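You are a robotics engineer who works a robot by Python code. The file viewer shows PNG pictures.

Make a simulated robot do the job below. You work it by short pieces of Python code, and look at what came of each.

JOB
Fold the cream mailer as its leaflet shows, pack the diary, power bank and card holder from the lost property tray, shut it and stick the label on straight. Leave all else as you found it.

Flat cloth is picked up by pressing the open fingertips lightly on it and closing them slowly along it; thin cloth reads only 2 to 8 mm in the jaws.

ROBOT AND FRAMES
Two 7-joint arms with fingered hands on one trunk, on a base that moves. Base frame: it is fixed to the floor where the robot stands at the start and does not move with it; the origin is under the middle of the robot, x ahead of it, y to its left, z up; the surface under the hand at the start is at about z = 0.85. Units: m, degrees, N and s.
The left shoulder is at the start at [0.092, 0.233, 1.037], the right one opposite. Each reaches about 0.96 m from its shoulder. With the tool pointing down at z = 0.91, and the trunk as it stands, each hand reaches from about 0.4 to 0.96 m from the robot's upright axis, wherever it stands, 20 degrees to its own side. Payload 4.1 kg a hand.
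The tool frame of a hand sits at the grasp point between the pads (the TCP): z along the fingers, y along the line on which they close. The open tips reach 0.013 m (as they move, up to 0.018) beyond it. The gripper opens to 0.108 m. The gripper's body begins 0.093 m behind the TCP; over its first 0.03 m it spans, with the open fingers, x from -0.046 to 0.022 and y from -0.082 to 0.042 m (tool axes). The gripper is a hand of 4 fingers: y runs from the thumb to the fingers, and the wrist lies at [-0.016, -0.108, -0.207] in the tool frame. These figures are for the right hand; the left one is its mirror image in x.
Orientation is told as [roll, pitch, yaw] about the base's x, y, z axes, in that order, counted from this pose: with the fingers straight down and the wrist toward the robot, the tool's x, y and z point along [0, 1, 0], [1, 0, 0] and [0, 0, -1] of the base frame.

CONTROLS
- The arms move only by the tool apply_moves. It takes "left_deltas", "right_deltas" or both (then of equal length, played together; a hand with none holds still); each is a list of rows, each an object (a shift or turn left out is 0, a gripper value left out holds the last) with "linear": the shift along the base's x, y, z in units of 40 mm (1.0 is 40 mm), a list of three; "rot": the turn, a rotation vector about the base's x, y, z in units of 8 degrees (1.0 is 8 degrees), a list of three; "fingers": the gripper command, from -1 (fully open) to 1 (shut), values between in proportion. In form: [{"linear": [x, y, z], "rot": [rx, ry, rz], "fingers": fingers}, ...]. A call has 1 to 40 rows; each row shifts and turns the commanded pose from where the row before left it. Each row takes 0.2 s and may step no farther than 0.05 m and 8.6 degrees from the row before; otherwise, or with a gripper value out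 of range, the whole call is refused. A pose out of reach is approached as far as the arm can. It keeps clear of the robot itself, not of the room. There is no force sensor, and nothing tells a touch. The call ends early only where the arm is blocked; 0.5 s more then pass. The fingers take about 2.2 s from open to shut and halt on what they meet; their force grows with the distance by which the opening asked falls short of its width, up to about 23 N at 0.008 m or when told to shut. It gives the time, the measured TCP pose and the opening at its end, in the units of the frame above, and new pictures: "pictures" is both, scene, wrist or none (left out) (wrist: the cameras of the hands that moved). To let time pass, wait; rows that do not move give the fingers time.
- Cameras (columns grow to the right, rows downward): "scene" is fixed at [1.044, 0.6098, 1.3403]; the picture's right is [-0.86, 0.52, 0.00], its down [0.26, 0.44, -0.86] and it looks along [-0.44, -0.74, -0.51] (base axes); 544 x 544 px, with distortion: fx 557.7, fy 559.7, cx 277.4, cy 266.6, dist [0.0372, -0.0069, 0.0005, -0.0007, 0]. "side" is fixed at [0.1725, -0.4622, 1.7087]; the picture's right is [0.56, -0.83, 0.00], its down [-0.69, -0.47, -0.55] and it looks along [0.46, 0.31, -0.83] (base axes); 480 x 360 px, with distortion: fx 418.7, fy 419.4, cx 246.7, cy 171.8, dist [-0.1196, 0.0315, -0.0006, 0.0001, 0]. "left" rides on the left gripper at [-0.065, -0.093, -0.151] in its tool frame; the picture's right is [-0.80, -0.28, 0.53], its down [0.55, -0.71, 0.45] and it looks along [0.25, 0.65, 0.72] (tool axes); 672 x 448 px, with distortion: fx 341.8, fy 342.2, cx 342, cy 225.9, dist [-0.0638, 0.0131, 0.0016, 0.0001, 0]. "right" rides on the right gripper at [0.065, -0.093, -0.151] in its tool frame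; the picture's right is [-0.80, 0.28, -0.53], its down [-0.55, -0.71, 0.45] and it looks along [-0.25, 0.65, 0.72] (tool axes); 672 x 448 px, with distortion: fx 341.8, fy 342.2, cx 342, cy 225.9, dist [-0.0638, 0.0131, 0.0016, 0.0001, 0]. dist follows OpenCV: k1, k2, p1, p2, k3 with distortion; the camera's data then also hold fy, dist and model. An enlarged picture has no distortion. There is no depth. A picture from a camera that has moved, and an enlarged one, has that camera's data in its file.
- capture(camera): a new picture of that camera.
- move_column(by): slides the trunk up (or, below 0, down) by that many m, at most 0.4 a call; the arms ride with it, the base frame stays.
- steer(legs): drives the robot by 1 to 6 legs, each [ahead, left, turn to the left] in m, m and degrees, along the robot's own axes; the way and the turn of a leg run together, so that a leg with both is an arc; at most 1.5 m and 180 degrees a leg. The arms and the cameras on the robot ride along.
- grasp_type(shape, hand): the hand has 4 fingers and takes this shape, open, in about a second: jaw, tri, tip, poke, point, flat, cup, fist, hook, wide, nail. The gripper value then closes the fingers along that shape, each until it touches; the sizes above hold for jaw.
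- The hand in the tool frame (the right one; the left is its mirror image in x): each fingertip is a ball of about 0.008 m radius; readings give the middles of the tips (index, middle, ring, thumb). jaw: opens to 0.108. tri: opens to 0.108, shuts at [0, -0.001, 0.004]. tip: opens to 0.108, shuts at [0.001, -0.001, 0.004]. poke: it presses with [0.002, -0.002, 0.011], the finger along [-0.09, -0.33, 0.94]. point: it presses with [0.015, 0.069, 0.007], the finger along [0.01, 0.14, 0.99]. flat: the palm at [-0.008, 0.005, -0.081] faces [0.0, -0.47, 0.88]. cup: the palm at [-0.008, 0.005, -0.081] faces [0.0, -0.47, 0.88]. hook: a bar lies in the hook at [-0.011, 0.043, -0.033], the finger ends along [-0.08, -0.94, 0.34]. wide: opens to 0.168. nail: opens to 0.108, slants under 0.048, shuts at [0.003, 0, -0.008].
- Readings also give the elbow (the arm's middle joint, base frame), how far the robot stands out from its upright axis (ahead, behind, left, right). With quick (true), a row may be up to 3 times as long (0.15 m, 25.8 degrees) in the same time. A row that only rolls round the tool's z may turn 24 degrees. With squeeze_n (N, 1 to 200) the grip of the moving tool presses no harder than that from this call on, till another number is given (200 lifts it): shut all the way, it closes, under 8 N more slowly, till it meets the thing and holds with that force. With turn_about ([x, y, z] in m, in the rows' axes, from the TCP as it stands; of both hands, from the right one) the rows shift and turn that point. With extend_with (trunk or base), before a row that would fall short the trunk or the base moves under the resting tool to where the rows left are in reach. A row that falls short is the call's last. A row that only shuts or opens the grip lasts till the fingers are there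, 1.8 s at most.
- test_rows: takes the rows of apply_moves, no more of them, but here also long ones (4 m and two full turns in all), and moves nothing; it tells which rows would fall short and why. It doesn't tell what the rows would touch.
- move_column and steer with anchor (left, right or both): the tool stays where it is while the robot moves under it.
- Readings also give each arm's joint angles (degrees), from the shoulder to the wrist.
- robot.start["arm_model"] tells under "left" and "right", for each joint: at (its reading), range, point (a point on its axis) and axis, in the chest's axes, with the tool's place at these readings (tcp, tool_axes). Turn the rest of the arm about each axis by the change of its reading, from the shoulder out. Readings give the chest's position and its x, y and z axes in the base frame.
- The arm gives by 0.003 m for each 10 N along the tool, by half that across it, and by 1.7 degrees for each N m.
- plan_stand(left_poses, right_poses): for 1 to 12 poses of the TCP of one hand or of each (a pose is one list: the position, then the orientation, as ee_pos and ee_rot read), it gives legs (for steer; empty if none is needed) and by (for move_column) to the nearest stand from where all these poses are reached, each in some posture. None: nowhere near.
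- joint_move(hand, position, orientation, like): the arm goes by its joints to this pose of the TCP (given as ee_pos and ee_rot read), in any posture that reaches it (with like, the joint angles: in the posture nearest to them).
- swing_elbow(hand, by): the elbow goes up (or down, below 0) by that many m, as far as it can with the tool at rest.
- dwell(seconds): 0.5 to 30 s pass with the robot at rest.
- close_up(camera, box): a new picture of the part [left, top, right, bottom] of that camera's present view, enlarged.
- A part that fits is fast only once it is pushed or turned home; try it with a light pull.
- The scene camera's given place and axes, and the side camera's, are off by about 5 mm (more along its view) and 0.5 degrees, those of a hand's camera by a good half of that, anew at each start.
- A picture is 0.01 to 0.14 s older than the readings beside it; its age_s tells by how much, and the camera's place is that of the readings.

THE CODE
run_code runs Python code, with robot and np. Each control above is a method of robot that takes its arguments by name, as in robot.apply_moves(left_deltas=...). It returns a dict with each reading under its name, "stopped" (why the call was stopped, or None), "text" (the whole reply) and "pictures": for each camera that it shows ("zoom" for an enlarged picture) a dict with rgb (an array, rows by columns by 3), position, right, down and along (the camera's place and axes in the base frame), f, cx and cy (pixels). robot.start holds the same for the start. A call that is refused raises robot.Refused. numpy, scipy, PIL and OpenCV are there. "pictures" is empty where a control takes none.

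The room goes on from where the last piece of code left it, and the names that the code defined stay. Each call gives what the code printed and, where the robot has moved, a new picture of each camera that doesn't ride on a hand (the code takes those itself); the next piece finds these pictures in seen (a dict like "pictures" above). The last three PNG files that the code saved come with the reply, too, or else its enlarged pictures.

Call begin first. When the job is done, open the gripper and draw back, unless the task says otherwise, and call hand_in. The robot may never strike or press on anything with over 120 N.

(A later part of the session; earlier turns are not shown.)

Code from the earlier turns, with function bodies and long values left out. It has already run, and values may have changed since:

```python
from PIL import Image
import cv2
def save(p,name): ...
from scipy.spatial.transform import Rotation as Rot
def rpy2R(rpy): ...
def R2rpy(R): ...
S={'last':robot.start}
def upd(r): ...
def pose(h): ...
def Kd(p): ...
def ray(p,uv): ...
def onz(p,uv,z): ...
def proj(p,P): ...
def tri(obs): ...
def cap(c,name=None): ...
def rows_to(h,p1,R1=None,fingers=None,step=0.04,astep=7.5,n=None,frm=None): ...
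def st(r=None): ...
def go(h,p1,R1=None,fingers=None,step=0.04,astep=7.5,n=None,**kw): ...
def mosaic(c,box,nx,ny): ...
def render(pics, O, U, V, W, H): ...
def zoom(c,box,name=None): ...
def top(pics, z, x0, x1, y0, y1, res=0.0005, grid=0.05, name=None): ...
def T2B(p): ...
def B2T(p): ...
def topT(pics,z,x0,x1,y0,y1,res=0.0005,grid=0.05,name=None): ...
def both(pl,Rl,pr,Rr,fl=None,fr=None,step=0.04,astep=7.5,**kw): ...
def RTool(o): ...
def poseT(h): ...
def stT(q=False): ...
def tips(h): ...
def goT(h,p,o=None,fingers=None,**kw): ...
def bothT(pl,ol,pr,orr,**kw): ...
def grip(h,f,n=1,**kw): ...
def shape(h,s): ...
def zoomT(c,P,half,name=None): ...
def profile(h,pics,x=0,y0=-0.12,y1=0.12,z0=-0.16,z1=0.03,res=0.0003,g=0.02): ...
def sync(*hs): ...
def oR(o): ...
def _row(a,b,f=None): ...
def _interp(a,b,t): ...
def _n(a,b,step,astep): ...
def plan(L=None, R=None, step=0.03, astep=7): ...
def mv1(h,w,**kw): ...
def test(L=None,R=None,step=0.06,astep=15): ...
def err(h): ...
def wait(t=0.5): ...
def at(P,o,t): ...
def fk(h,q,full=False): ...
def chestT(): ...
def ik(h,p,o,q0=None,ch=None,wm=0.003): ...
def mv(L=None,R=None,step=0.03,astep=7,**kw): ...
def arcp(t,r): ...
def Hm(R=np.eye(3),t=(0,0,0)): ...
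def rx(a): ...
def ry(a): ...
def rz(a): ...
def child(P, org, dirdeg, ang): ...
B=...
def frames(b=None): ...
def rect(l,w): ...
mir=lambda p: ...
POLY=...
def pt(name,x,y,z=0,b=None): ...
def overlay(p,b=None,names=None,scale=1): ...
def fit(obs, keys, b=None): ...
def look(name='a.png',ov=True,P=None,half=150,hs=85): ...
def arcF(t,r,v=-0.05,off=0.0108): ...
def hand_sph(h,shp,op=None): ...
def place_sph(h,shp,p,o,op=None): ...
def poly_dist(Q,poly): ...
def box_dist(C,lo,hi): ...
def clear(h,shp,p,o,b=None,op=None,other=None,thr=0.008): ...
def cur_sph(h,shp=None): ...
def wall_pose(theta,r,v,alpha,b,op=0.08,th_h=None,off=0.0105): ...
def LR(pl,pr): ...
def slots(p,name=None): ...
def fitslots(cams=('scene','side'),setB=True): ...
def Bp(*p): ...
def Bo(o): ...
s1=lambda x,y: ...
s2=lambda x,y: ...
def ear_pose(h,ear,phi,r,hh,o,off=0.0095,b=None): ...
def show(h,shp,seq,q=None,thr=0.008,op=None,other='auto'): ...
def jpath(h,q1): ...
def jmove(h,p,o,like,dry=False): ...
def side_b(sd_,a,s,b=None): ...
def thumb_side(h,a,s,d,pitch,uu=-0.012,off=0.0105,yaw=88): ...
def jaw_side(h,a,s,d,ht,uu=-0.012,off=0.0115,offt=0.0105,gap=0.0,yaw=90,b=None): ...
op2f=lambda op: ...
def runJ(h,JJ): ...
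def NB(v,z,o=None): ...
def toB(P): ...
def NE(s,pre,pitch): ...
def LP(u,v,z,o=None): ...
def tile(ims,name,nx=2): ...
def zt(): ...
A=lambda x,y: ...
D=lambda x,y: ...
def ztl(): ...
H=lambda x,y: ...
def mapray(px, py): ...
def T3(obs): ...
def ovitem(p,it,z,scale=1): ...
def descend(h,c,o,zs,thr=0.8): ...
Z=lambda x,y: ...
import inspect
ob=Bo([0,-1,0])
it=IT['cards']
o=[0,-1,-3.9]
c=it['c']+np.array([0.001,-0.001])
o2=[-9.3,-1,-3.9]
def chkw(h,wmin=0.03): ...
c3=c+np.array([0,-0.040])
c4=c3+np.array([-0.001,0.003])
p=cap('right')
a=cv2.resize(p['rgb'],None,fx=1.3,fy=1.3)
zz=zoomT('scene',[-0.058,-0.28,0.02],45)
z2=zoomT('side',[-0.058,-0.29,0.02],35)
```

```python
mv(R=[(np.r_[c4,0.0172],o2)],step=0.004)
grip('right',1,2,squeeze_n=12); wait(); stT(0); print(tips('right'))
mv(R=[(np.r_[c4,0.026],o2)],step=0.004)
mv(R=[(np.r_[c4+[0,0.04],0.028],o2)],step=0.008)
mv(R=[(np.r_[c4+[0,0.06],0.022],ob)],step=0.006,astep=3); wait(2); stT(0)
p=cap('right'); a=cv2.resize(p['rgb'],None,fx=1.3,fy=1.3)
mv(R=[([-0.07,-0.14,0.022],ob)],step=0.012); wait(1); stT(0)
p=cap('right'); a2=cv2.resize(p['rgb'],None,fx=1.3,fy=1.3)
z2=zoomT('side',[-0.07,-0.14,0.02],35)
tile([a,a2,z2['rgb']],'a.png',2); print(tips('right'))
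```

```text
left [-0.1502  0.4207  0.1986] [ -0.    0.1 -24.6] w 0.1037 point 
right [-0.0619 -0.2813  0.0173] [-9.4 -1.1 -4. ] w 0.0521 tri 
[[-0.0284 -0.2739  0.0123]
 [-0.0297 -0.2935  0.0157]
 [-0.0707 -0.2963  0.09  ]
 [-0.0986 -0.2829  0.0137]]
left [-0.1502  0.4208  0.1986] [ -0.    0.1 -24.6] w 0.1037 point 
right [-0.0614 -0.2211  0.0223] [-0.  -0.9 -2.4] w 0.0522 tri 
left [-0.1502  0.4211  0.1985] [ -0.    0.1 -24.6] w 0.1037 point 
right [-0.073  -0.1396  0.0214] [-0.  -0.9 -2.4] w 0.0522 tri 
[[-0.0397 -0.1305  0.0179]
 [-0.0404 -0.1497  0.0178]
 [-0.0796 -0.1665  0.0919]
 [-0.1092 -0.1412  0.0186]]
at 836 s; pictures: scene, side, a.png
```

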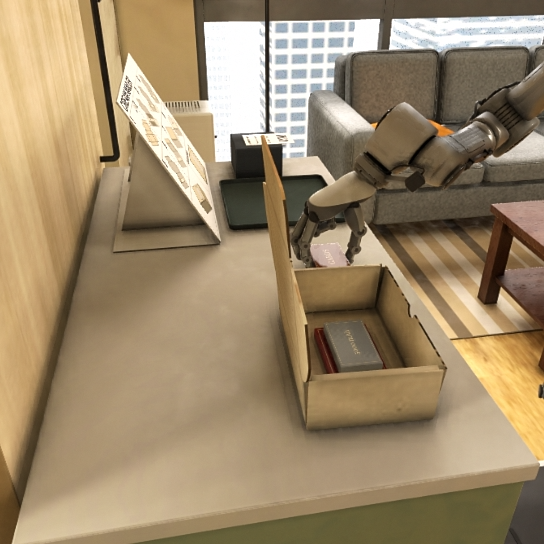

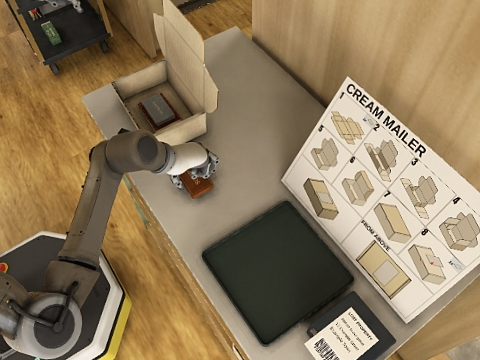

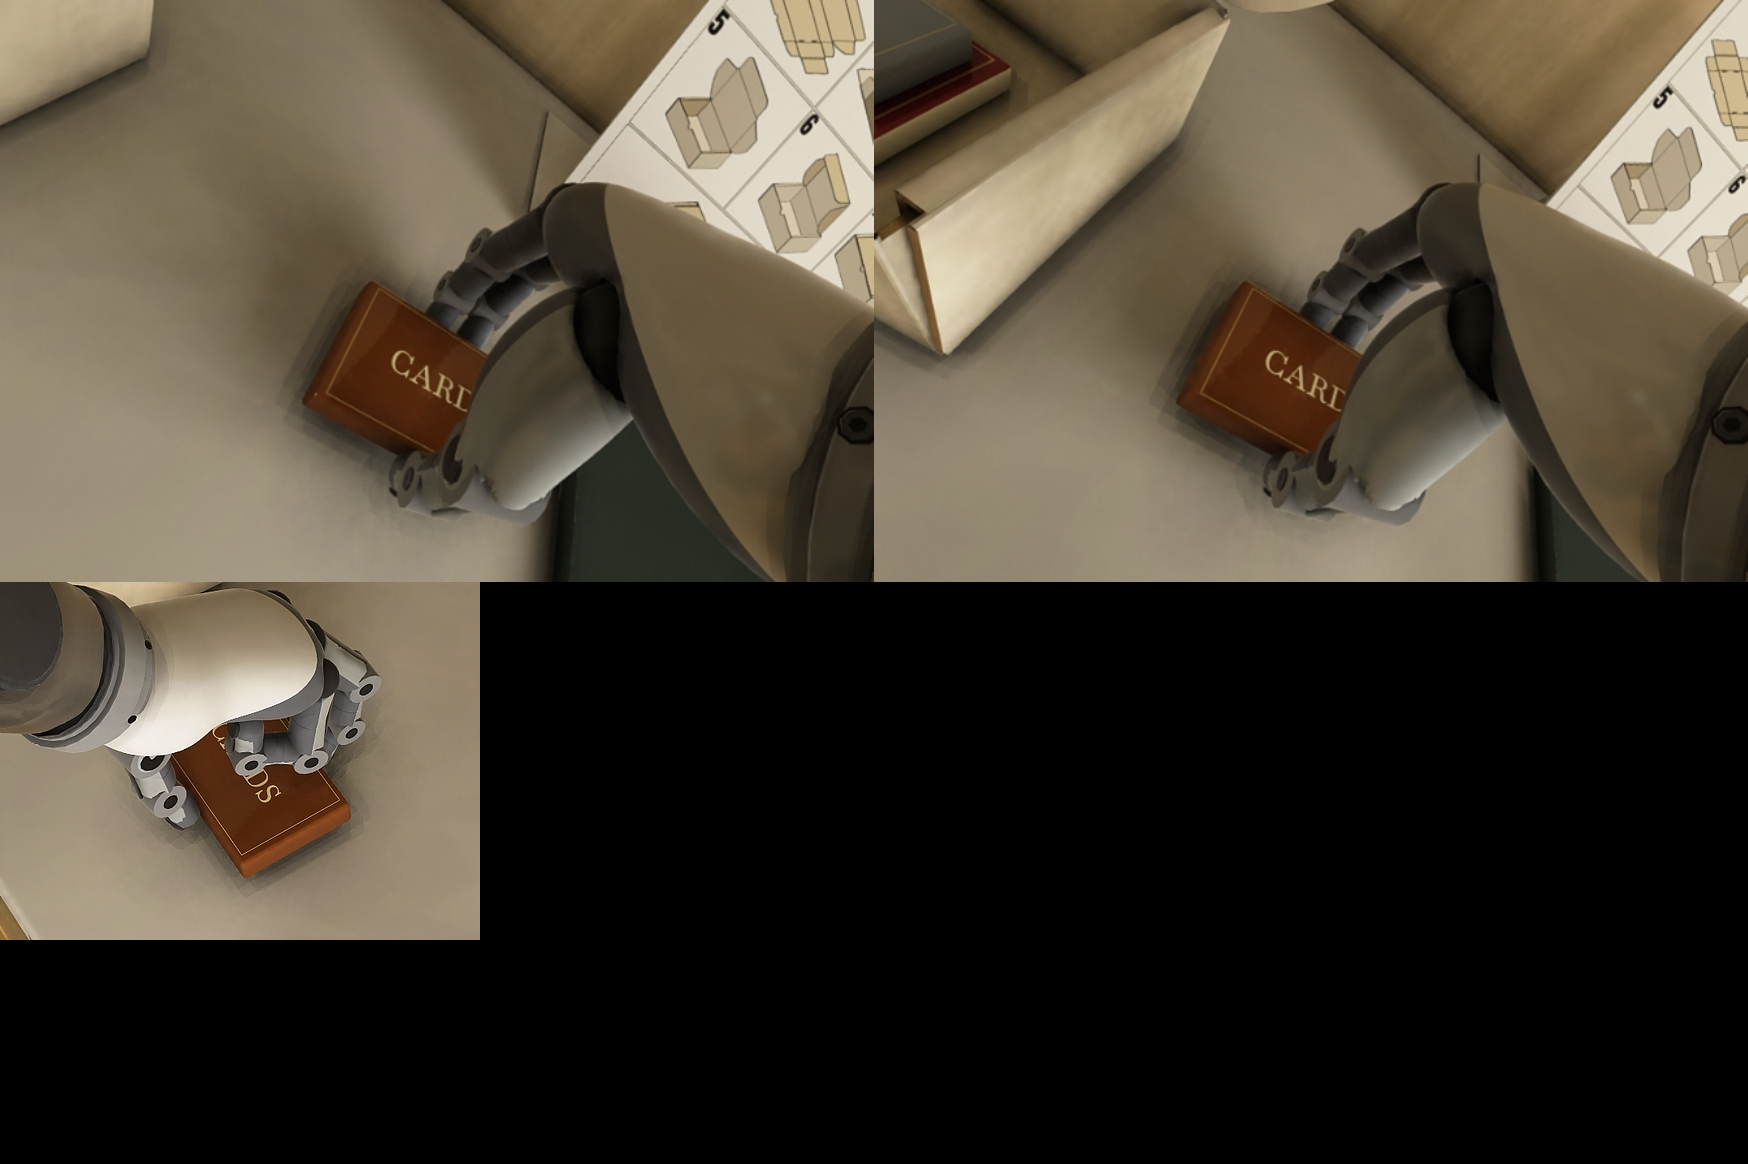

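```python
pb=Bp(0.001,0,0)
mv(R=[([-0.07,-0.135,0.105],ob)],step=0.012); 
mv(R=[([pb[0],pb[1],0.105],ob)],step=0.014); wait(); stT(0)
mv(R=[([pb[0],pb[1],0.052],ob)],step=0.010); wait(); stT(0)
z=descend('right',pb[:2],ob,(0.046,0.043,0.0415,0.040),thr=1.0)
p=cap('right'); a=cv2.resize(p['rgb'],None,fx=1.3,fy=1.3)
zz=zoomT('scene',[pb[0],pb[1],0.04],70); b=zz['rgb']
z2=zoomT('side',[pb[0],pb[1],0.04],40)
tile([a,b,z2['rgb']],'a.png',2)
```

```text
left [-0.1502  0.4215  0.1984] [ -0.    0.1 -24.6] w 0.1037 point 
right [-0.0347  0.0926  0.1031] [-0.  -0.9 -2.4] w 0.0514 tri 
left [-0.1502  0.4214  0.1984] [ -0.    0.1 -24.6] w 0.1037 point 
right [-0.0346  0.0931  0.0531] [-0.  -0.9 -2.4] w 0.0514 tri 
0.046 [-2.2  0.4  0. ] [0.0425 0.0412 0.1165 0.0423]
0.043 [-3.5  0.8 -0.1] [0.0394 0.0381 0.1134 0.0392]
0.0415 [-0.9  0.1  0.1] [0.038  0.0368 0.1122 0.038 ]
0.04 [-3.3  0.   1.5] [0.0379 0.0381 0.1121 0.0391]
at 850 s; pictures: scene, side, a.png
```

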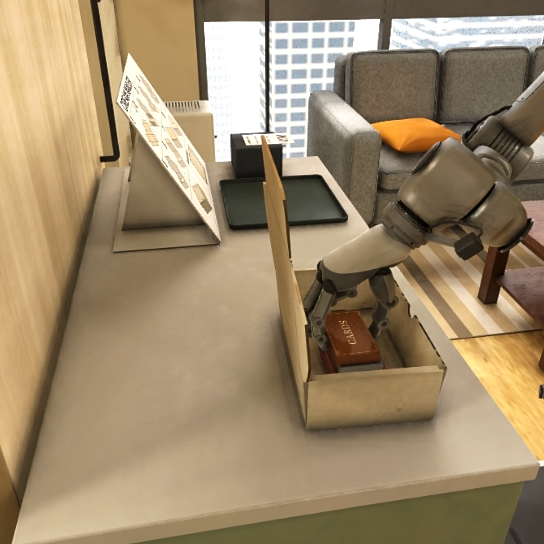

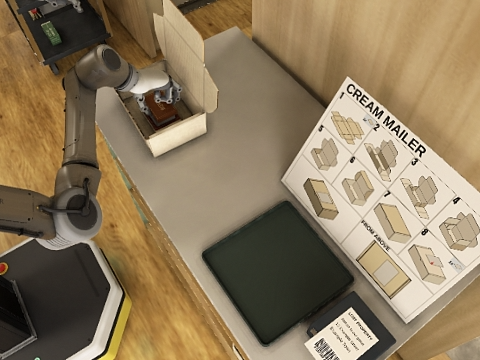

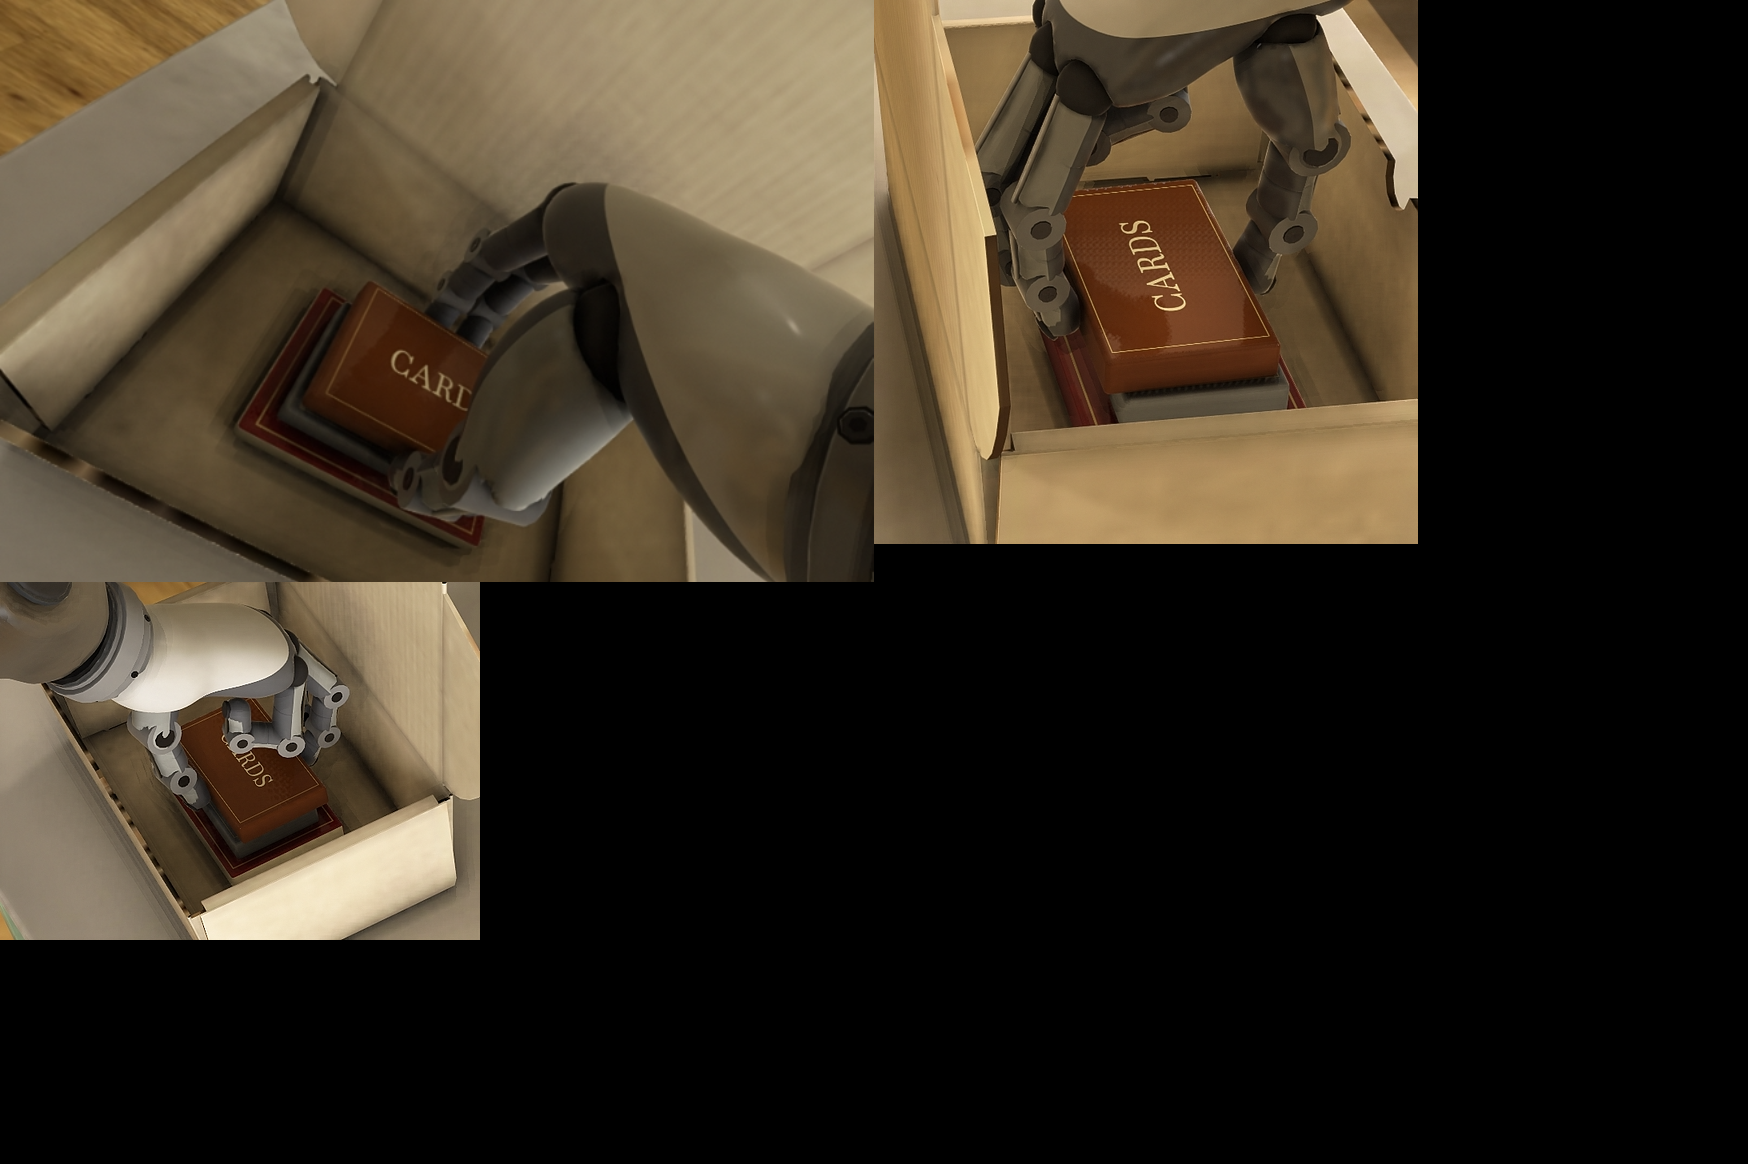

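```python
mv(R=[([pb[0]-0.001,pb[1],0.0412],ob)])
grip('right',op2f(0.066),3); wait(); stT(0)
mv(R=[([pb[0]-0.002,pb[1],0.065],ob)],step=0.006); mv(R=[([pb[0]-0.008,pb[1],0.125],ob)],step=0.02)
mv(R=[([-0.10,-0.14,0.20],[0,0,20])],step=0.03); wait()
look('a.png',P=[B['u']+0.04,B['v'],0.12],half=190,hs=100)
print(B)
```

```text
left [-0.1502  0.4214  0.1984] [ -0.    0.1 -24.6] w 0.1037 point 
right [-0.0366  0.0925  0.0414] [-0.  -0.9 -2.4] w 0.0654 tri 
{'u': -0.03417749058980222, 'v': 0.0923716488829484, 'yaw': -2.534101520674953, 'z': 0.002, 'F': 83.99747250184392, 'Bk': 85.05857716709308, 'lid': 0.28425780973235176, 'tuck': 0, 'dl': 0, 'dr': 0, 'efl': 94, 'efr': 89, 'ebl': 91, 'ebr': 90, 'L1': 90, 'L2': 90.0, 'L3': 90.0, 'R1': 90, 'R2': 90.0, 'R3': 90.0}
at 858 s; pictures: scene, side, a.png
```

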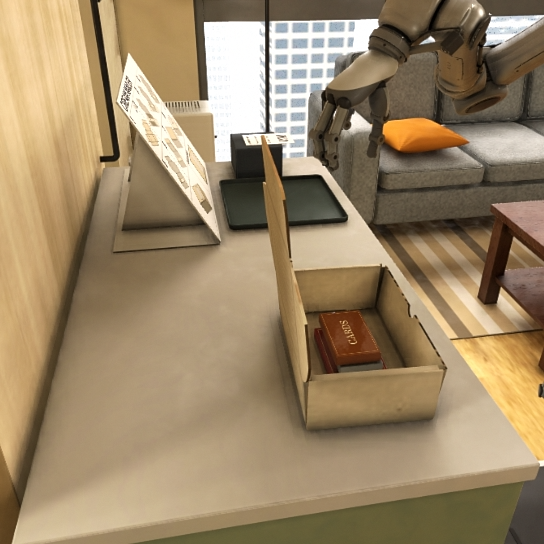

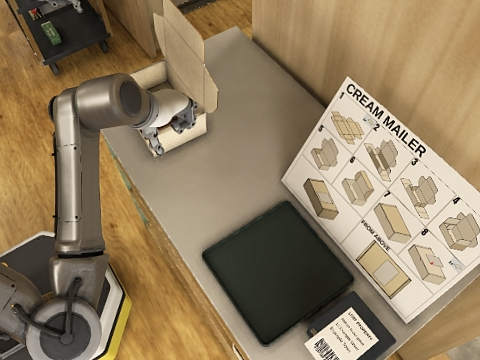

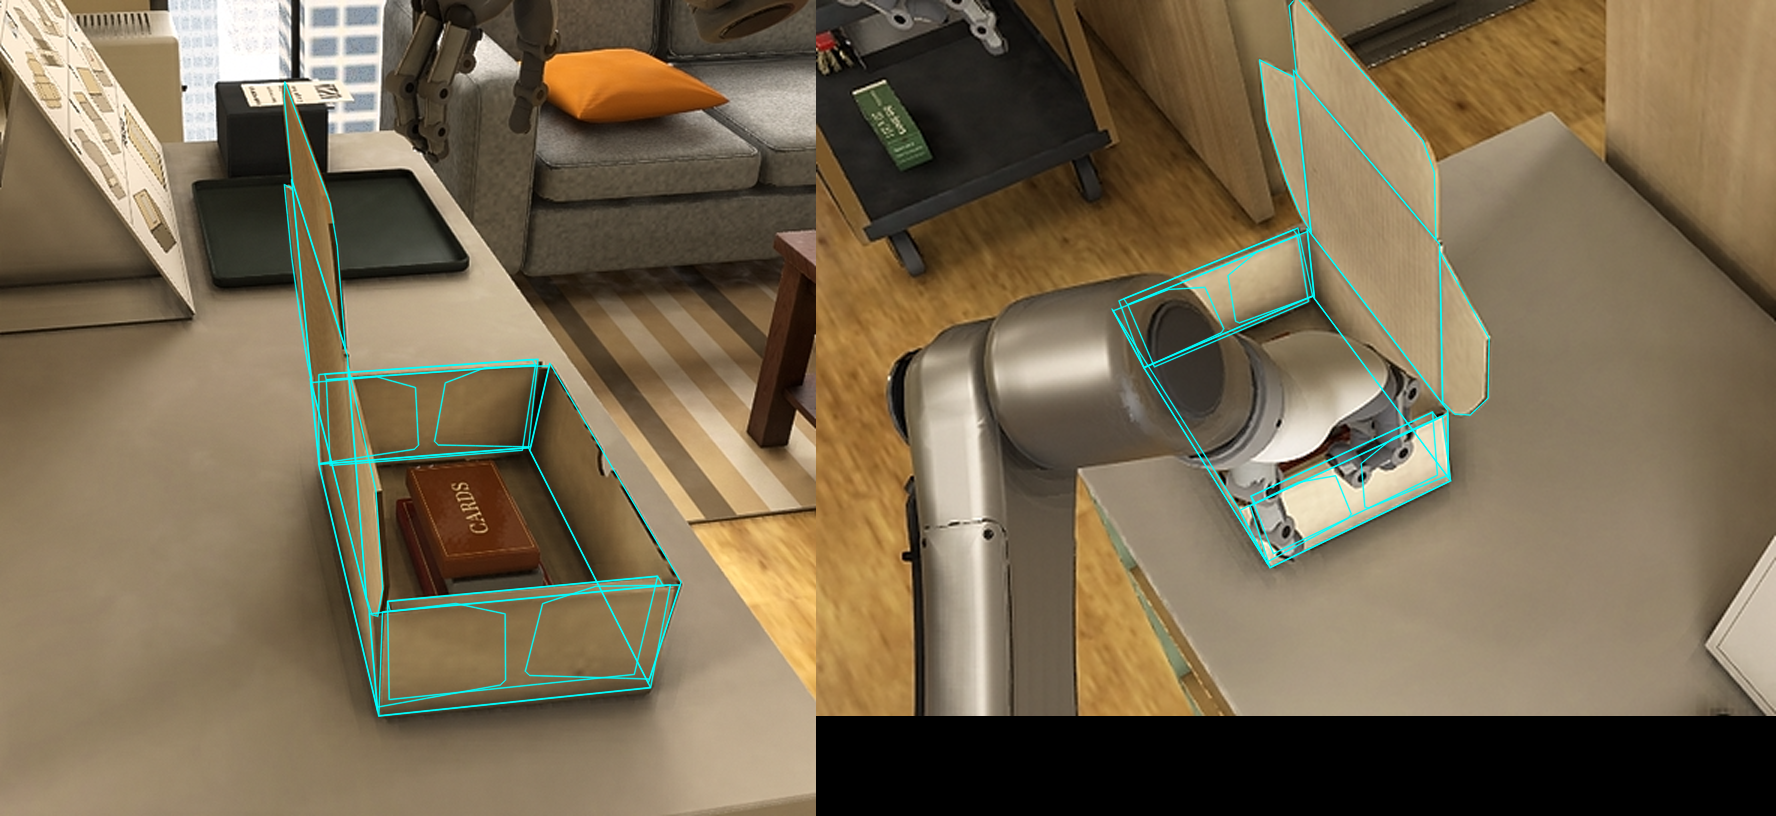

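```python
print(POLY['dl'].round(3).tolist(), POLY['tuck'].round(3).tolist())
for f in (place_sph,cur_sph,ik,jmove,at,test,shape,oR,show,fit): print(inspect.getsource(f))
```

```text
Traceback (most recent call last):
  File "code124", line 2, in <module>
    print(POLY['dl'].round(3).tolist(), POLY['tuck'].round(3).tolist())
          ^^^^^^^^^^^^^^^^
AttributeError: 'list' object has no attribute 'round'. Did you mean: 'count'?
at 858 s; pictures: none, as the robot has not moved
```

```python
TP={'left':np.array([-0.015,0.068,0.0]),'right':np.array([0.015,0.068,0.0])}
def dust_pose(h,th,d=0.050,r=0.085,off=0.0095,pitch=-45,y0=100,y1=55,roll=0,b=None):
    b=dict(b or B); k='dl' if h=='left' else 'dr'; sg=1 if h=='left' else -1
    b[k]=th
    P=pt(k,d,-sg*r,-off,b)
    yaw=-sg*np.interp(th,[0,40,135],[y0,y0-5,y1])
    R=Bo([sg*roll,pitch,yaw])
    return at(P,R,TP[h]),R,b
def hold_pose(h,lat,s=0.022,roll=0,b=None):
    b=b or B
    tilt=90-(b['Bk']+b['lid']+b['tuck'])
    return pt('tuck',s,lat,0,b),Bo([0,tilt,0])@Rot.from_rotvec([0,np.radians(roll),0]).as_matrix()
hp=hold_pose('right',0.045)
print(hp[0],ik('right',*hp), clear('right','jaw',*hp,op=0.003,thr=0.02))
oth=place_sph('right','jaw',*hp,0.003)
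for pitch in (-30,-45,-60):
    print('pitch',pitch)
    show('left','point',[dust_pose('left',th,pitch=pitch) for th in (0,30,60,90,115,135)],q=[55,45,-60,95,95,-35,-10],other=oth,thr=0.012)
```

```text
[0.0636 0.1331 0.2422] (array([ 87.5702,  29.4012, -86.9121,  89.7299,  58.0213, -72.1626,  88.6557]), np.float64(8.571969479006195e-06), np.float64(42.837430930355865)) {'tuck:iT': 0, 'tuck:rT': 0, 'tuck:mT': 0, 'tuck:i2': 2, 'tuck:tT': 2, 'tuck:t2': 3, 'tuck:r2': 3, 'tuck:m2': 4, 'tuck:t1': 10, 'lid:iT': 11, 'lid:mT': 11, 'tuck:i1': 11, 'lid:tT': 13, 'lid:rT': 14, 'lid:i2': 15, 'lid:m2': 16, 'tuck:r1': 17, 'lid:t2': 18, 'lid:r2': 19, 'tuck:i0': 19}
pitch -30
0 [0.099 0.299 0.125] ik 0.032 18 {'dl:i2': 0, 'dl:iT': 0, 'dl:i1': 1}
1 [0.069 0.3   0.127] ik 0.007 15 {'dl:iT': 0, 'dl:i2': 1, 'dl:i1': 7}
2 [0.037 0.289 0.129] ik 0.0 34 {'dl:iT': 0, 'dl:i2': 1, 'dl:i1': 11}
3 [0.011 0.268 0.13 ] ik 0.0 50 {'dl:iT': 0, 'dl:i2': 2}
4 [-0.     0.245  0.129] ik 0.0 44 {'dl:iT': 0, 'dl:i2': 2}
5 [-0.002  0.226  0.129] ik 0.0 38 {'dl:iT': 0, 'dl:i2': 2}
pitch -45
0 [0.096 0.289 0.111] ik 0.052 15 {'dl:i2': 0, 'dl:iT': 0, 'dl:i1': 3}
1 [0.067 0.289 0.113] ik 0.027 13 {'dl:iT': 0, 'dl:i2': 1, 'dl:i1': 11}
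2 [0.037 0.279 0.114] ik 0.0 26 {'dl:iT': 0, 'dl:i2': 2}
3 [0.014 0.257 0.115] ik 0.0 44 {'dl:iT': 0, 'dl:i2': 3}
4 [0.004 0.235 0.115] ik 0.0 48 {'dl:iT': 0, 'dl:i2': 3}
5 [0.003 0.217 0.115] ik 0.0 44 {'dl:iT': 0, 'dl:i2': 3}
pitch -60
0 [0.093 0.275 0.1  ] ik 0.072 13 {'dl:i2': 0, 'dl:iT': 0, 'dl:i1': 6}
1 [0.065 0.275 0.102] ik 0.047 11 {'dl:iT': 0, 'dl:i2': 2}
2 [0.037 0.264 0.104] ik 0.008 11 {'dl:iT': 0, 'dl:i2': 3}
3 [0.017 0.244 0.105] ik 0.0 35 {'dl:iT': 0, 'dl:i2': 3}
4 [0.01  0.222 0.105] ik 0.0 38 {'dl:iT': 0, 'dl:i2': 4}
5 [0.011 0.205 0.104] ik 0.0 37 {'dl:iT': 0, 'dl:i2': 4}
at 858 s; pictures: none, as the robot has not moved
```

```python
def dust_pose2(h,th,o,d=0.050,r=0.088,off=0.0095,b=None):
    b=dict(b or B); k='dl' if h=='left' else 'dr'; sg=1 if h=='left' else -1
    b[k]=th
    P=pt(k,d,-sg*r,-off,b)
    R=Bo([sg*o[0],o[1],sg*o[2]])
    return at(P,R,TP[h]),R,b
def score(h,ps,oth,q0):
    p,R,b=ps
    c=clear(h,'point',p,R,b,None,oth,0.03)
    c2={k:v for k,v in c.items() if k.split(':')[1] not in('iT','i2') or k.split(':')[0] not in('dl','dr')}
    m=min(c2.values()) if c2 else 30
    i2=min([v for k,v in c.items() if k in('dl:i2','dr:i2')] or [30])
    return m,i2,(min(c2,key=c2.get) if c2 else '')
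q0=[55,45,-60,95,95,-35,-10]
for th in (0,45,90,135):
    out=[]
    for ro in (-40,-20,0,20):
        for pi in (-45,-25,-10,10):
            for ya in (-90,-70,-50,-30,-10):
                ps=dust_pose2('left',th,(ro,pi,ya))
                m,i2,k=score('left',ps,oth,q0)
                if m>=3 and i2>=0:
                    q,e,mg=ik('left',ps[0],ps[1],q0)
                    if e<0.001 and mg>12: out.append((ro,pi,ya,m,i2,k,int(mg)))
    print(th,len(out)); print(sorted(out,key=lambda x:-x[3])[:25])
```

```text
0 7
[(-40, 10, -50, 10, 2, 'dl:i1', 31), (-40, -10, -50, 6, 1, 'dl:i1', 33), (-40, 10, -30, 6, 1, 'dl:i1', 48), (-20, 10, -70, 6, 1, 'dl:i1', 31), (-40, -25, -50, 5, 0, 'dl:i1', 30), (-20, 10, -50, 5, 1, 'dl:i1', 45), (-20, -10, -70, 4, 0, 'dl:i1', 31)]
45 33
[(-40, -45, -50, 17, 3, 'dl:i1', 26), (-40, -25, -50, 16, 3, 'dl:i1', 35), (-40, -10, -50, 15, 2, 'dl:i1', 38), (-40, 10, -50, 15, 2, 'dl:i1', 36), (-20, -45, -70, 15, 2, 'dl:i1', 22), (-40, 10, -30, 14, 2, 'dl:i1', 52), (-40, -10, -30, 13, 2, 'dl:i1', 49), (-40, 10, -70, 13, 2, 'dl:i1', 13), (-40, -45, -30, 12, 2, 'dl:i1', 43), (-40, -25, -30, 12, 2, 'dl:i1', 52), (-40, 10, -10, 12, 2, 'dl:i1', 35), (-20, -25, -70, 12, 2, 'dl:i1', 33), (-20, -45, -50, 10, 1, 'dl:i1', 47), (-20, -10, -70, 9, 1, 'dl:i1', 37), (-40, -10, -10, 8, 1, 'dl:i1', 32), (-20, -25, -50, 8, 1, 'dl:i1', 55), (-20, -10, -50, 8, 1, 'dl:i1', 53), (0, -45, -70, 8, 1, 'dl:i1', 43), (0, -25, -90, 8, 1, 'dl:i1', 31), (-40, -25, -10, 7, 1, 'dl:i1', 34), (-20, 10, -50, 7, 1, 'dl:i1', 48), (-20, 10, -30, 7, 1, 'dl:i1', 41), (20, -45, -90, 7, 1, 'dl:i1', 38), (-40, -45, -10, 6, 0, 'dl:i1', 50), (-20, 10, -70, 6, 1, 'dl:i1', 36)]
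90 53
[(-40, -45, -50, 21, 3, 'dl:i1', 33), (-40, -45, -30, 21, 3, 'dl:i1', 43), (-20, -45, -70, 20, 3, 'dl:i1', 30), (-40, -25, -30, 19, 3, 'dl:i1', 45), (-20, -45, -50, 19, 3, 'dl:i1', 47), (0, -45, -90, 19, 3, 'dl:i1', 25), (-40, -45, -10, 18, 3, 'dl:i1', 37), (-40, -25, -50, 18, 3, 'dl:i1', 40), (0, -45, -70, 18, 3, 'dl:i1', 48), (20, -45, -90, 18, 3, 'dl:i1', 42), (-40, -25, -10, 17, 3, 'dl:i1', 30), (-40, -10, -30, 17, 3, 'dl:i1', 42), (-40, -10, -10, 17, 3, 'dl:i1', 29), (-20, -45, -30, 17, 3, 'dl:i1', 37), (-40, 10, -10, 16, 2, 'dl:i1', 29), (-40, -10, -50, 15, 2, 'dl:i1', 42), (-20, -25, -50, 15, 2, 'dl:i1', 48), (0, -45, -50, 15, 2, 'dl:i1', 40), (-40, -25, -70, 14, 2, 'dl:i1', 13), (-40, 10, -30, 14, 2, 'dl:i1', 44), (-20, -25, -70, 14, 2, 'dl:i1', 38), (-20, -25, -30, 14, 2, 'dl:i1', 35), (20, -45, -70, 14, 2, 'dl:i1', 44), (-20, -45, -10, 12, 2, 'dl:i1', 27), (0, -25, -90, 12, 2, 'dl:i1', 36)]
135 53
[(-40, -45, -10, 22, 3, 'dl:i1', 37), (-20, -45, -30, 20, 3, 'dl:i1', 37), (-20, -45, -10, 20, 3, 'dl:i1', 42), (20, -45, -70, 20, 3, 'dl:i1', 44), (0, -45, -50, 19, 3, 'dl:i1', 49), (0, -45, -30, 19, 3, 'dl:i1', 43), (20, -45, -50, 19, 3, 'dl:i1', 46), (-40, -45, -30, 18, 3, 'dl:i1', 42), (-40, -25, -10, 18, 3, 'dl:i1', 25), (20, -45, -90, 18, 3, 'dl:i1', 46), (-20, -45, -50, 17, 3, 'dl:i1', 45), (0, -45, -70, 17, 3, 'dl:i1', 47), (0, -45, -10, 17, 3, 'dl:i1', 41), (-20, -25, -10, 16, 2, 'dl:i1', 29), (20, -45, -30, 16, 2, 'dl:i1', 42), (-40, -10, -10, 15, 2, 'dl:i1', 30), (-20, -25, -30, 15, 2, 'dl:i1', 35), (20, -25, -70, 15, 2, 'dl:i1', 35), (-40, -25, -30, 14, 2, 'dl:i1', 44), (20, -25, -90, 14, 2, 'dl:i1', 54), (-40, -45, -50, 13, 2, 'dl:i1', 36), (0, -45, -90, 13, 2, 'dl:i1', 28), (0, -25, -50, 13, 2, 'dl:i1', 34), (0, -25, -30, 13, 2, 'dl:i1', 29), (20,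 -25, -50, 13, 2, 'dl:i1', 32)]
at 858 s; pictures: none, as the robot has not moved
```

```python
def dori(th): return [np.interp(th,[0,45,90,135],x) for x in ([-40,-35,-30,-20],[-10,-25,-35,-40],[-50,-45,-35,-30])]
shape('right','jaw'); grip('right',op2f(0.045),1,squeeze_n=14)
hp=hold_pose('right',0.05)
up=hp[0]+hp[1]@np.array([0,0,-0.075])
pathR=[([-0.06,0.0,0.30],[0,0,5]),(up+[-0.05,0,0],hp[1]),(up,hp[1])]
test(None,pathR+[hp])
mv(R=pathR,step=0.035); wait(); stT(1)
look('a.png',P=[B['u']+0.08,B['v'],0.22],half=130,hs=80)
```

```text
9 rows: every row is in reach
right fingertips at the last pose, as now bent (base frame): [[0.796, 0.16, 1.085], [0.791, 0.143, 1.085], [0.787, 0.126, 1.089], [0.745, 0.171, 1.091]]
left [-0.1501  0.4215  0.1984] [ -0.    0.1 -24.6] w 0.1037 point ('q', [16.9, 79.1, -32.6, 138.3, 47.5, -57.1, 41.6], 'el', array([-0.5 ,  0.71,  0.41]))
right [0.0682 0.1383 0.3151] [-0.2  4.6 -2.5] w 0.0453 jaw ('q', [75.8, 22.0, -56.4, 87.8, 45.0, -95.5, 72.2], 'el', array([-0.19, -0.16,  0.43]))
at 865 s; pictures: scene, side, a.png
```

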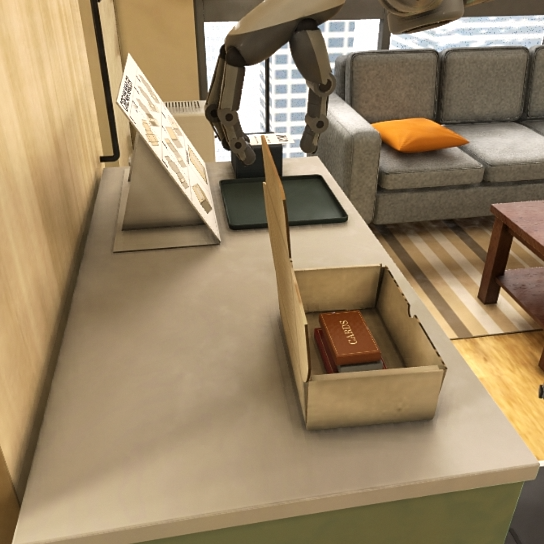

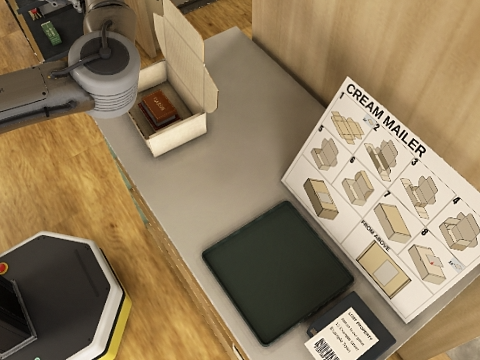

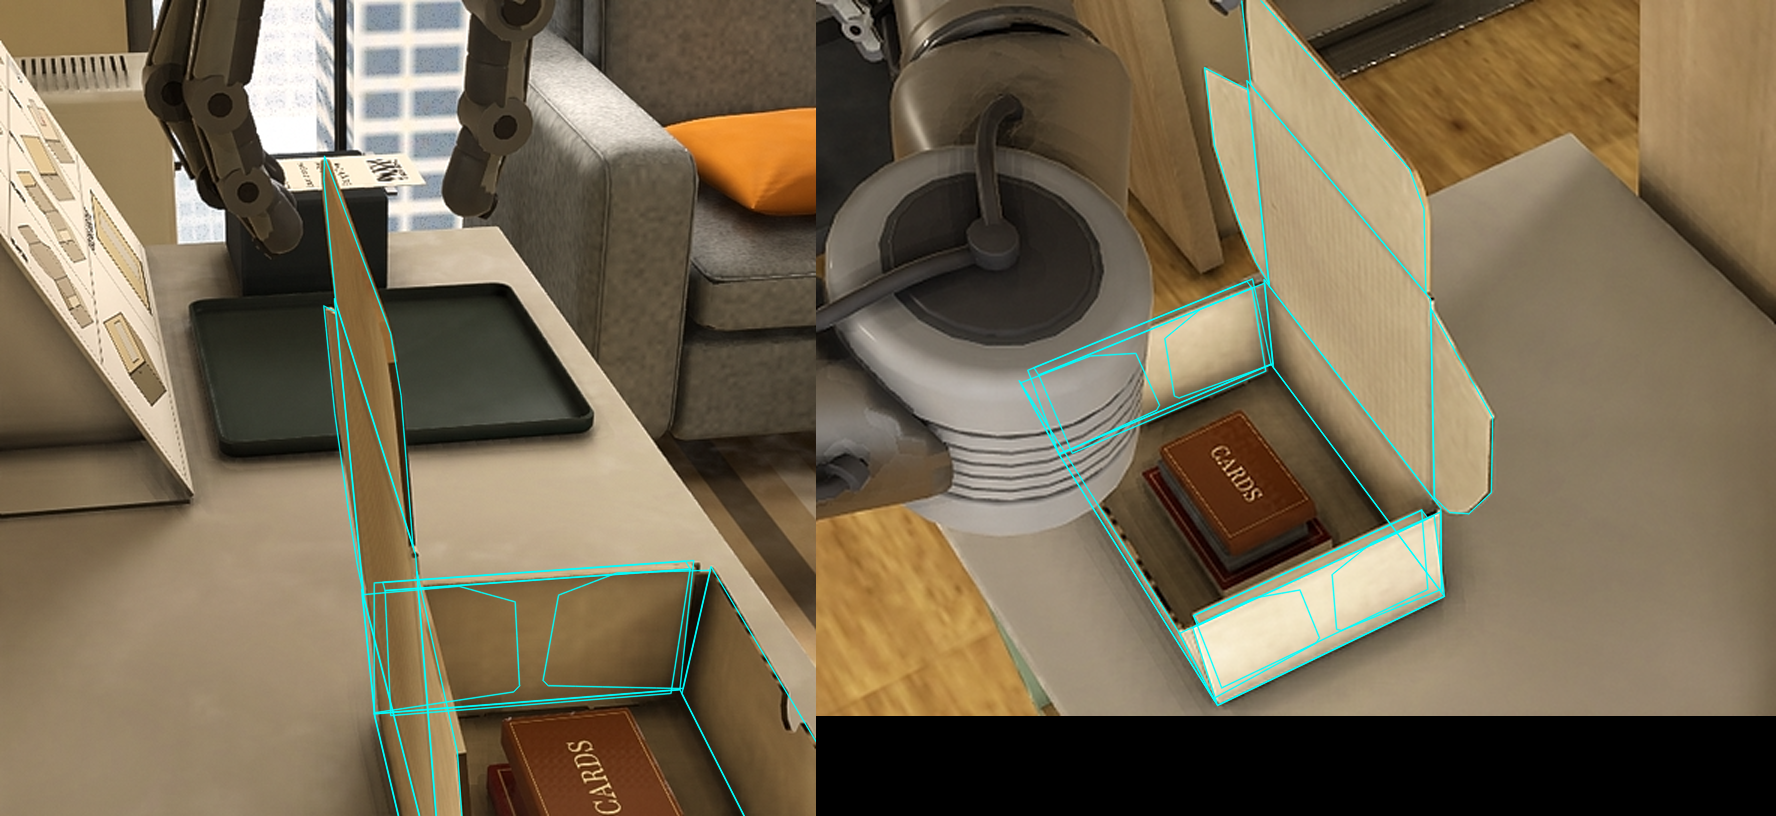

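```python
mv(R=[hp],step=0.015); wait()
grip('right',1,2,squeeze_n=14); wait(); stT(0); print(tips('right'), err('right'))
oth=cur_sph('right')
p0=dust_pose2('left',-8,dori(0))
seq=[(p0[0]+np.array(d),p0[1],B) for d in ([-0.06,0.13,0.04],[0.005,0.08,0.02],[0.005,0.04,0.01],[0.002,0.02,0.0],[0,0,0])]
show('left','point',seq,other=oth,thr=0.015)
test([(s[0],s[1]) for s in seq]+[dust_pose2('left',th,dori(th))[:2] for th in (20,45,70,90,110,135)])
```

```text
left [-0.1502  0.4214  0.1984] [ -0.    0.1 -24.6] w 0.1037 point 
right [0.0637 0.1398 0.2416] [-0.2  4.6 -2.4] w 0.0013 jaw 
[[0.0693 0.1483 0.2373]
 [0.0673 0.13   0.2372]
 [0.0676 0.1117 0.2419]
 [0.0545 0.1413 0.2402]] [-0.2  1.8 -0.6]
0 [-0.012  0.432  0.18 ] ik 0.0 28 {}
1 [0.053 0.382 0.16 ] ik 0.0 23 {}
2 [0.053 0.342 0.15 ] ik 0.0 28 {}
3 [0.05  0.322 0.14 ] ik 0.0 31 {'dl:iT': 8, 'dl:i2': 10}
4 [0.048 0.302 0.14 ] ik 0.0 33 {'dl:iT': 6, 'dl:i2': 8, 'dl:i1': 13}
15 rows: every row is in reach
left fingertips at the last pose, as now bent (base frame): [[0.738, 0.208, 1.013], [0.72, 0.305, 1.003], [0.733, 0.318, 1.002], [0.724, 0.248, 1.013]]
at 871 s; pictures: scene, side
```

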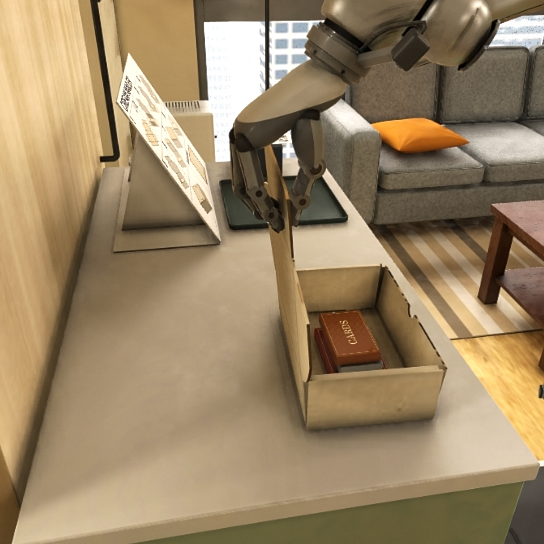

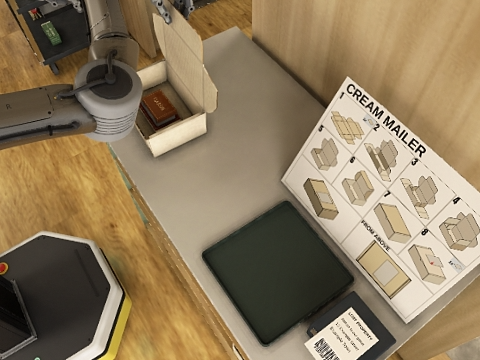

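```python
mv(L=[(s[0],s[1]) for s in seq[:3]],step=0.03); mv(L=[(s[0],s[1]) for s in seq[3:]],step=0.01); wait(); print(err('left'))
def look3(name='a.png',h='left',P=None,half=130,hs=80,b=None):
    P=[B['u']+0.06,B['v'],0.15] if P is None else P
    S['z1']=zoomT('scene',P,half);S['z2']=zoomT('side',P,hs);S['w']=cap(h)
    tile([overlay(S['z1'],b or B,scale=1.4),overlay(S['z2'],b or B,scale=1.7),overlay(S['w'],b or B,scale=1.3)],name,2)
mv(L=[dust_pose2('left',th,dori(th))[:2] for th in (0,10,20,30,45)],step=0.008); wait(); print(err('left'),err('right'))
B['dl']=45; look3()
```

```text
[ 0.6  0.9 -2.6]
[-0.1  1.5 -1.9] [-0.4  1.5 -0.9]
at 881 s; pictures: scene, side, a.png
```

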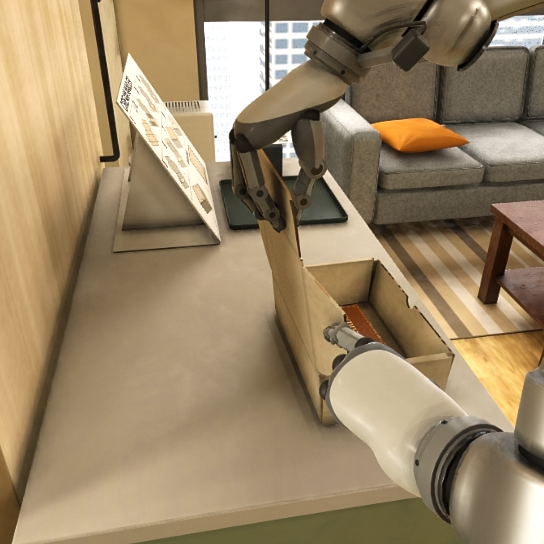

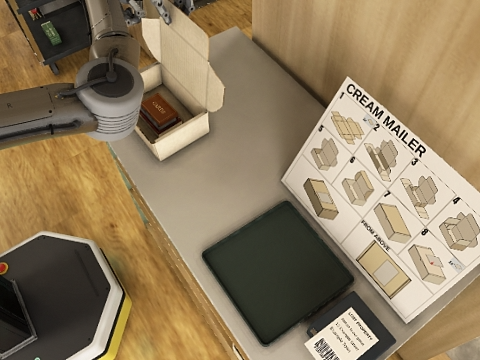

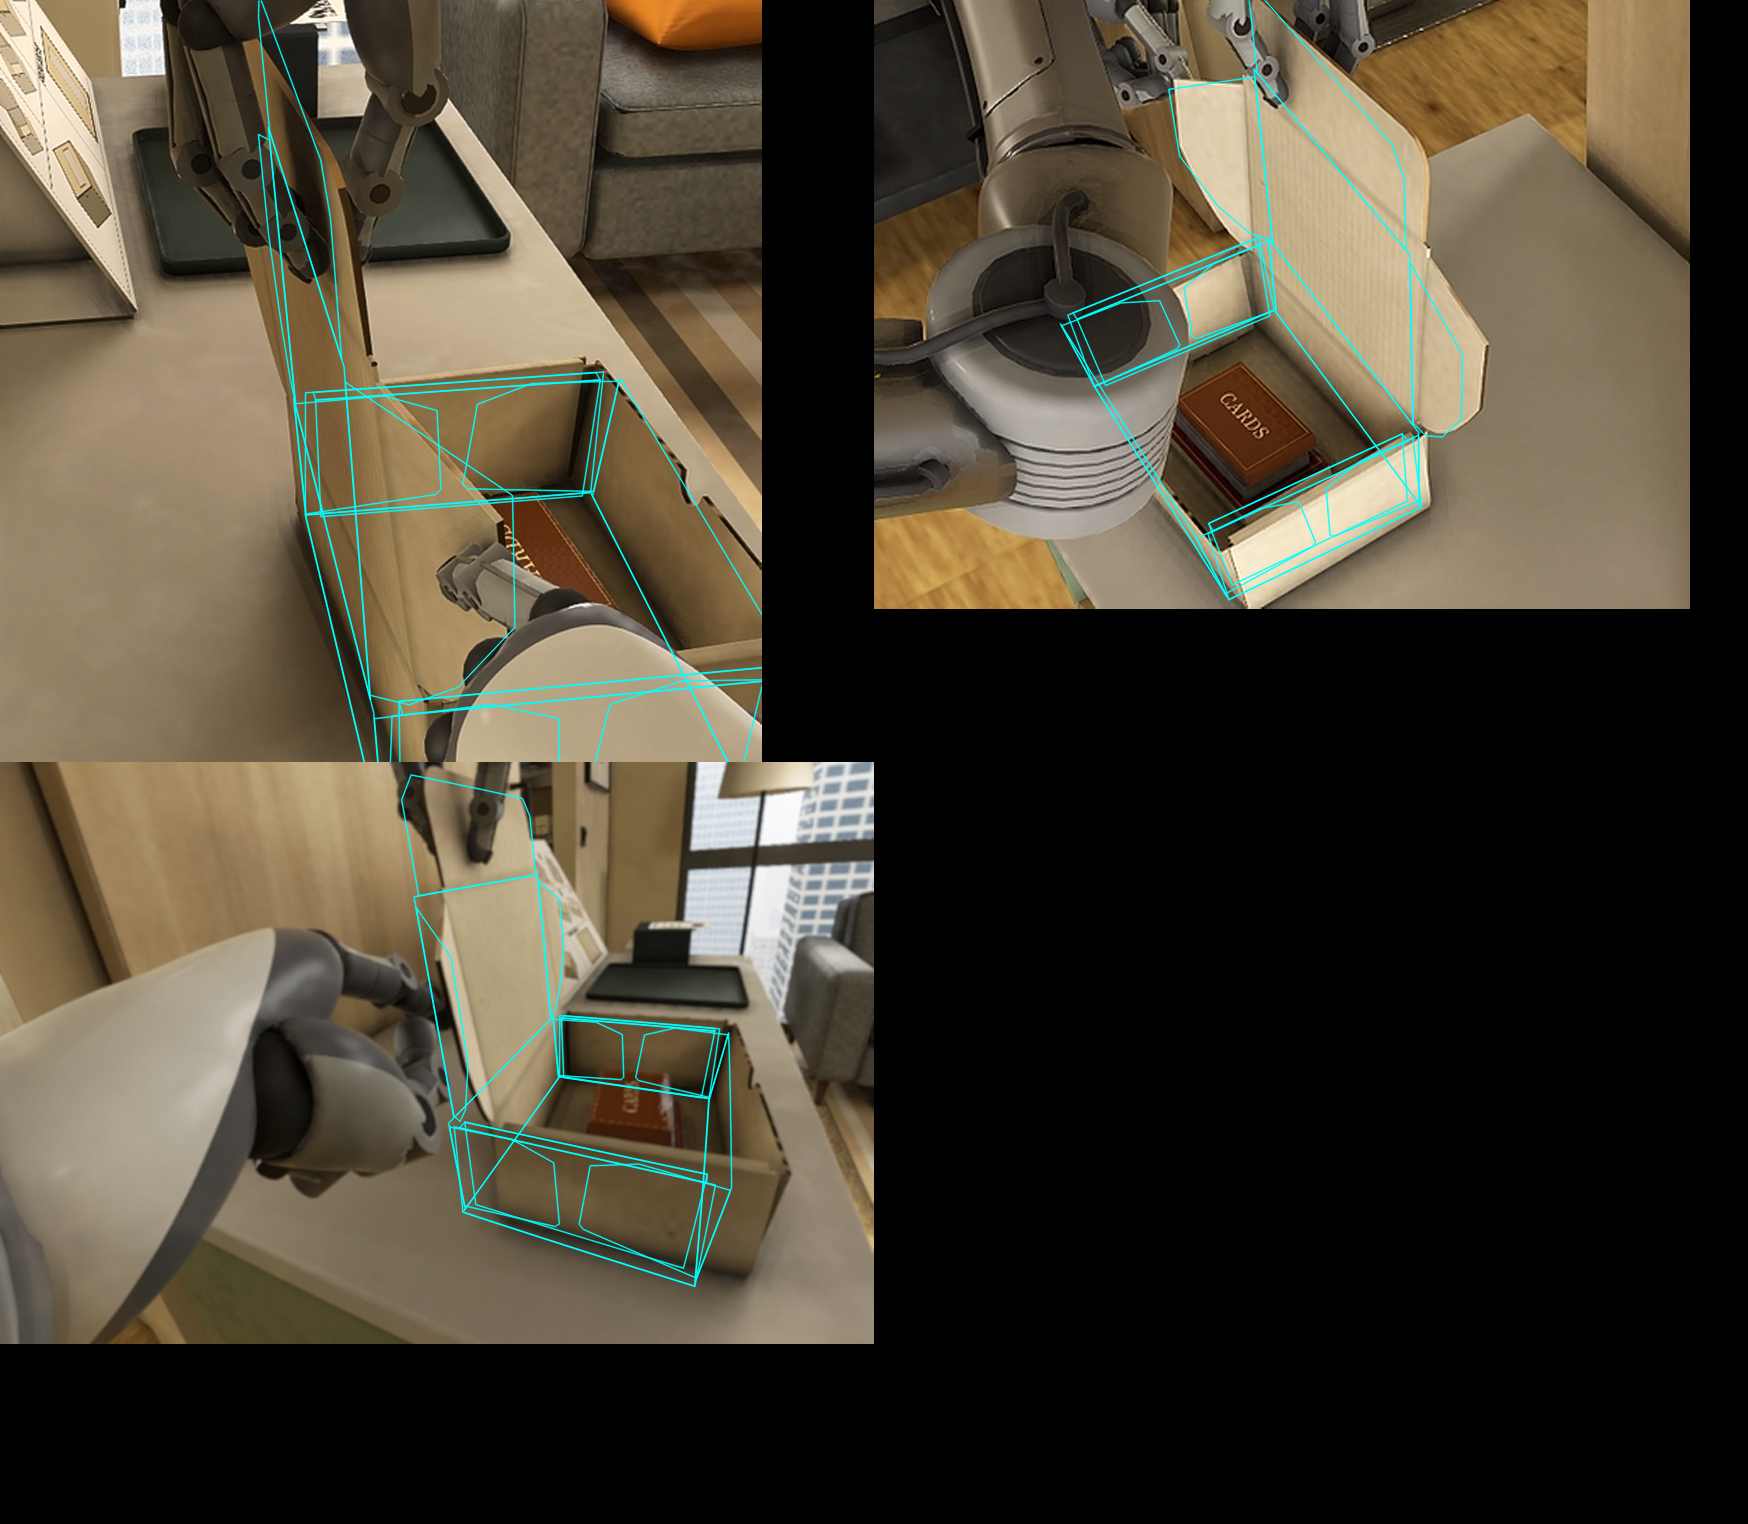

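```python
za=zoomT('scene',Bp(0.06,0.11,0.085),40); zb=zoomT('left',Bp(0.05,0.11,0.085),45); zc=zoomT('side',Bp(0.06,0.11,0.09),22)
zd=zoomT('side',[B['u']+0.03,B['v'],0.1],75)
tile([cv2.resize(za['rgb'],None,fx=1.4,fy=1.4),cv2.resize(zb['rgb'],None,fx=1.3,fy=1.3),cv2.resize(zc['rgb'],None,fx=1.6,fy=1.6)],'a.png',2)
Image.fromarray(cv2.resize(zd['rgb'],None,fx=3,fy=3,interpolation=cv2.INTER_CUBIC)).save('b.png')
```

```text
at 881 s; pictures: a.png, b.png
```

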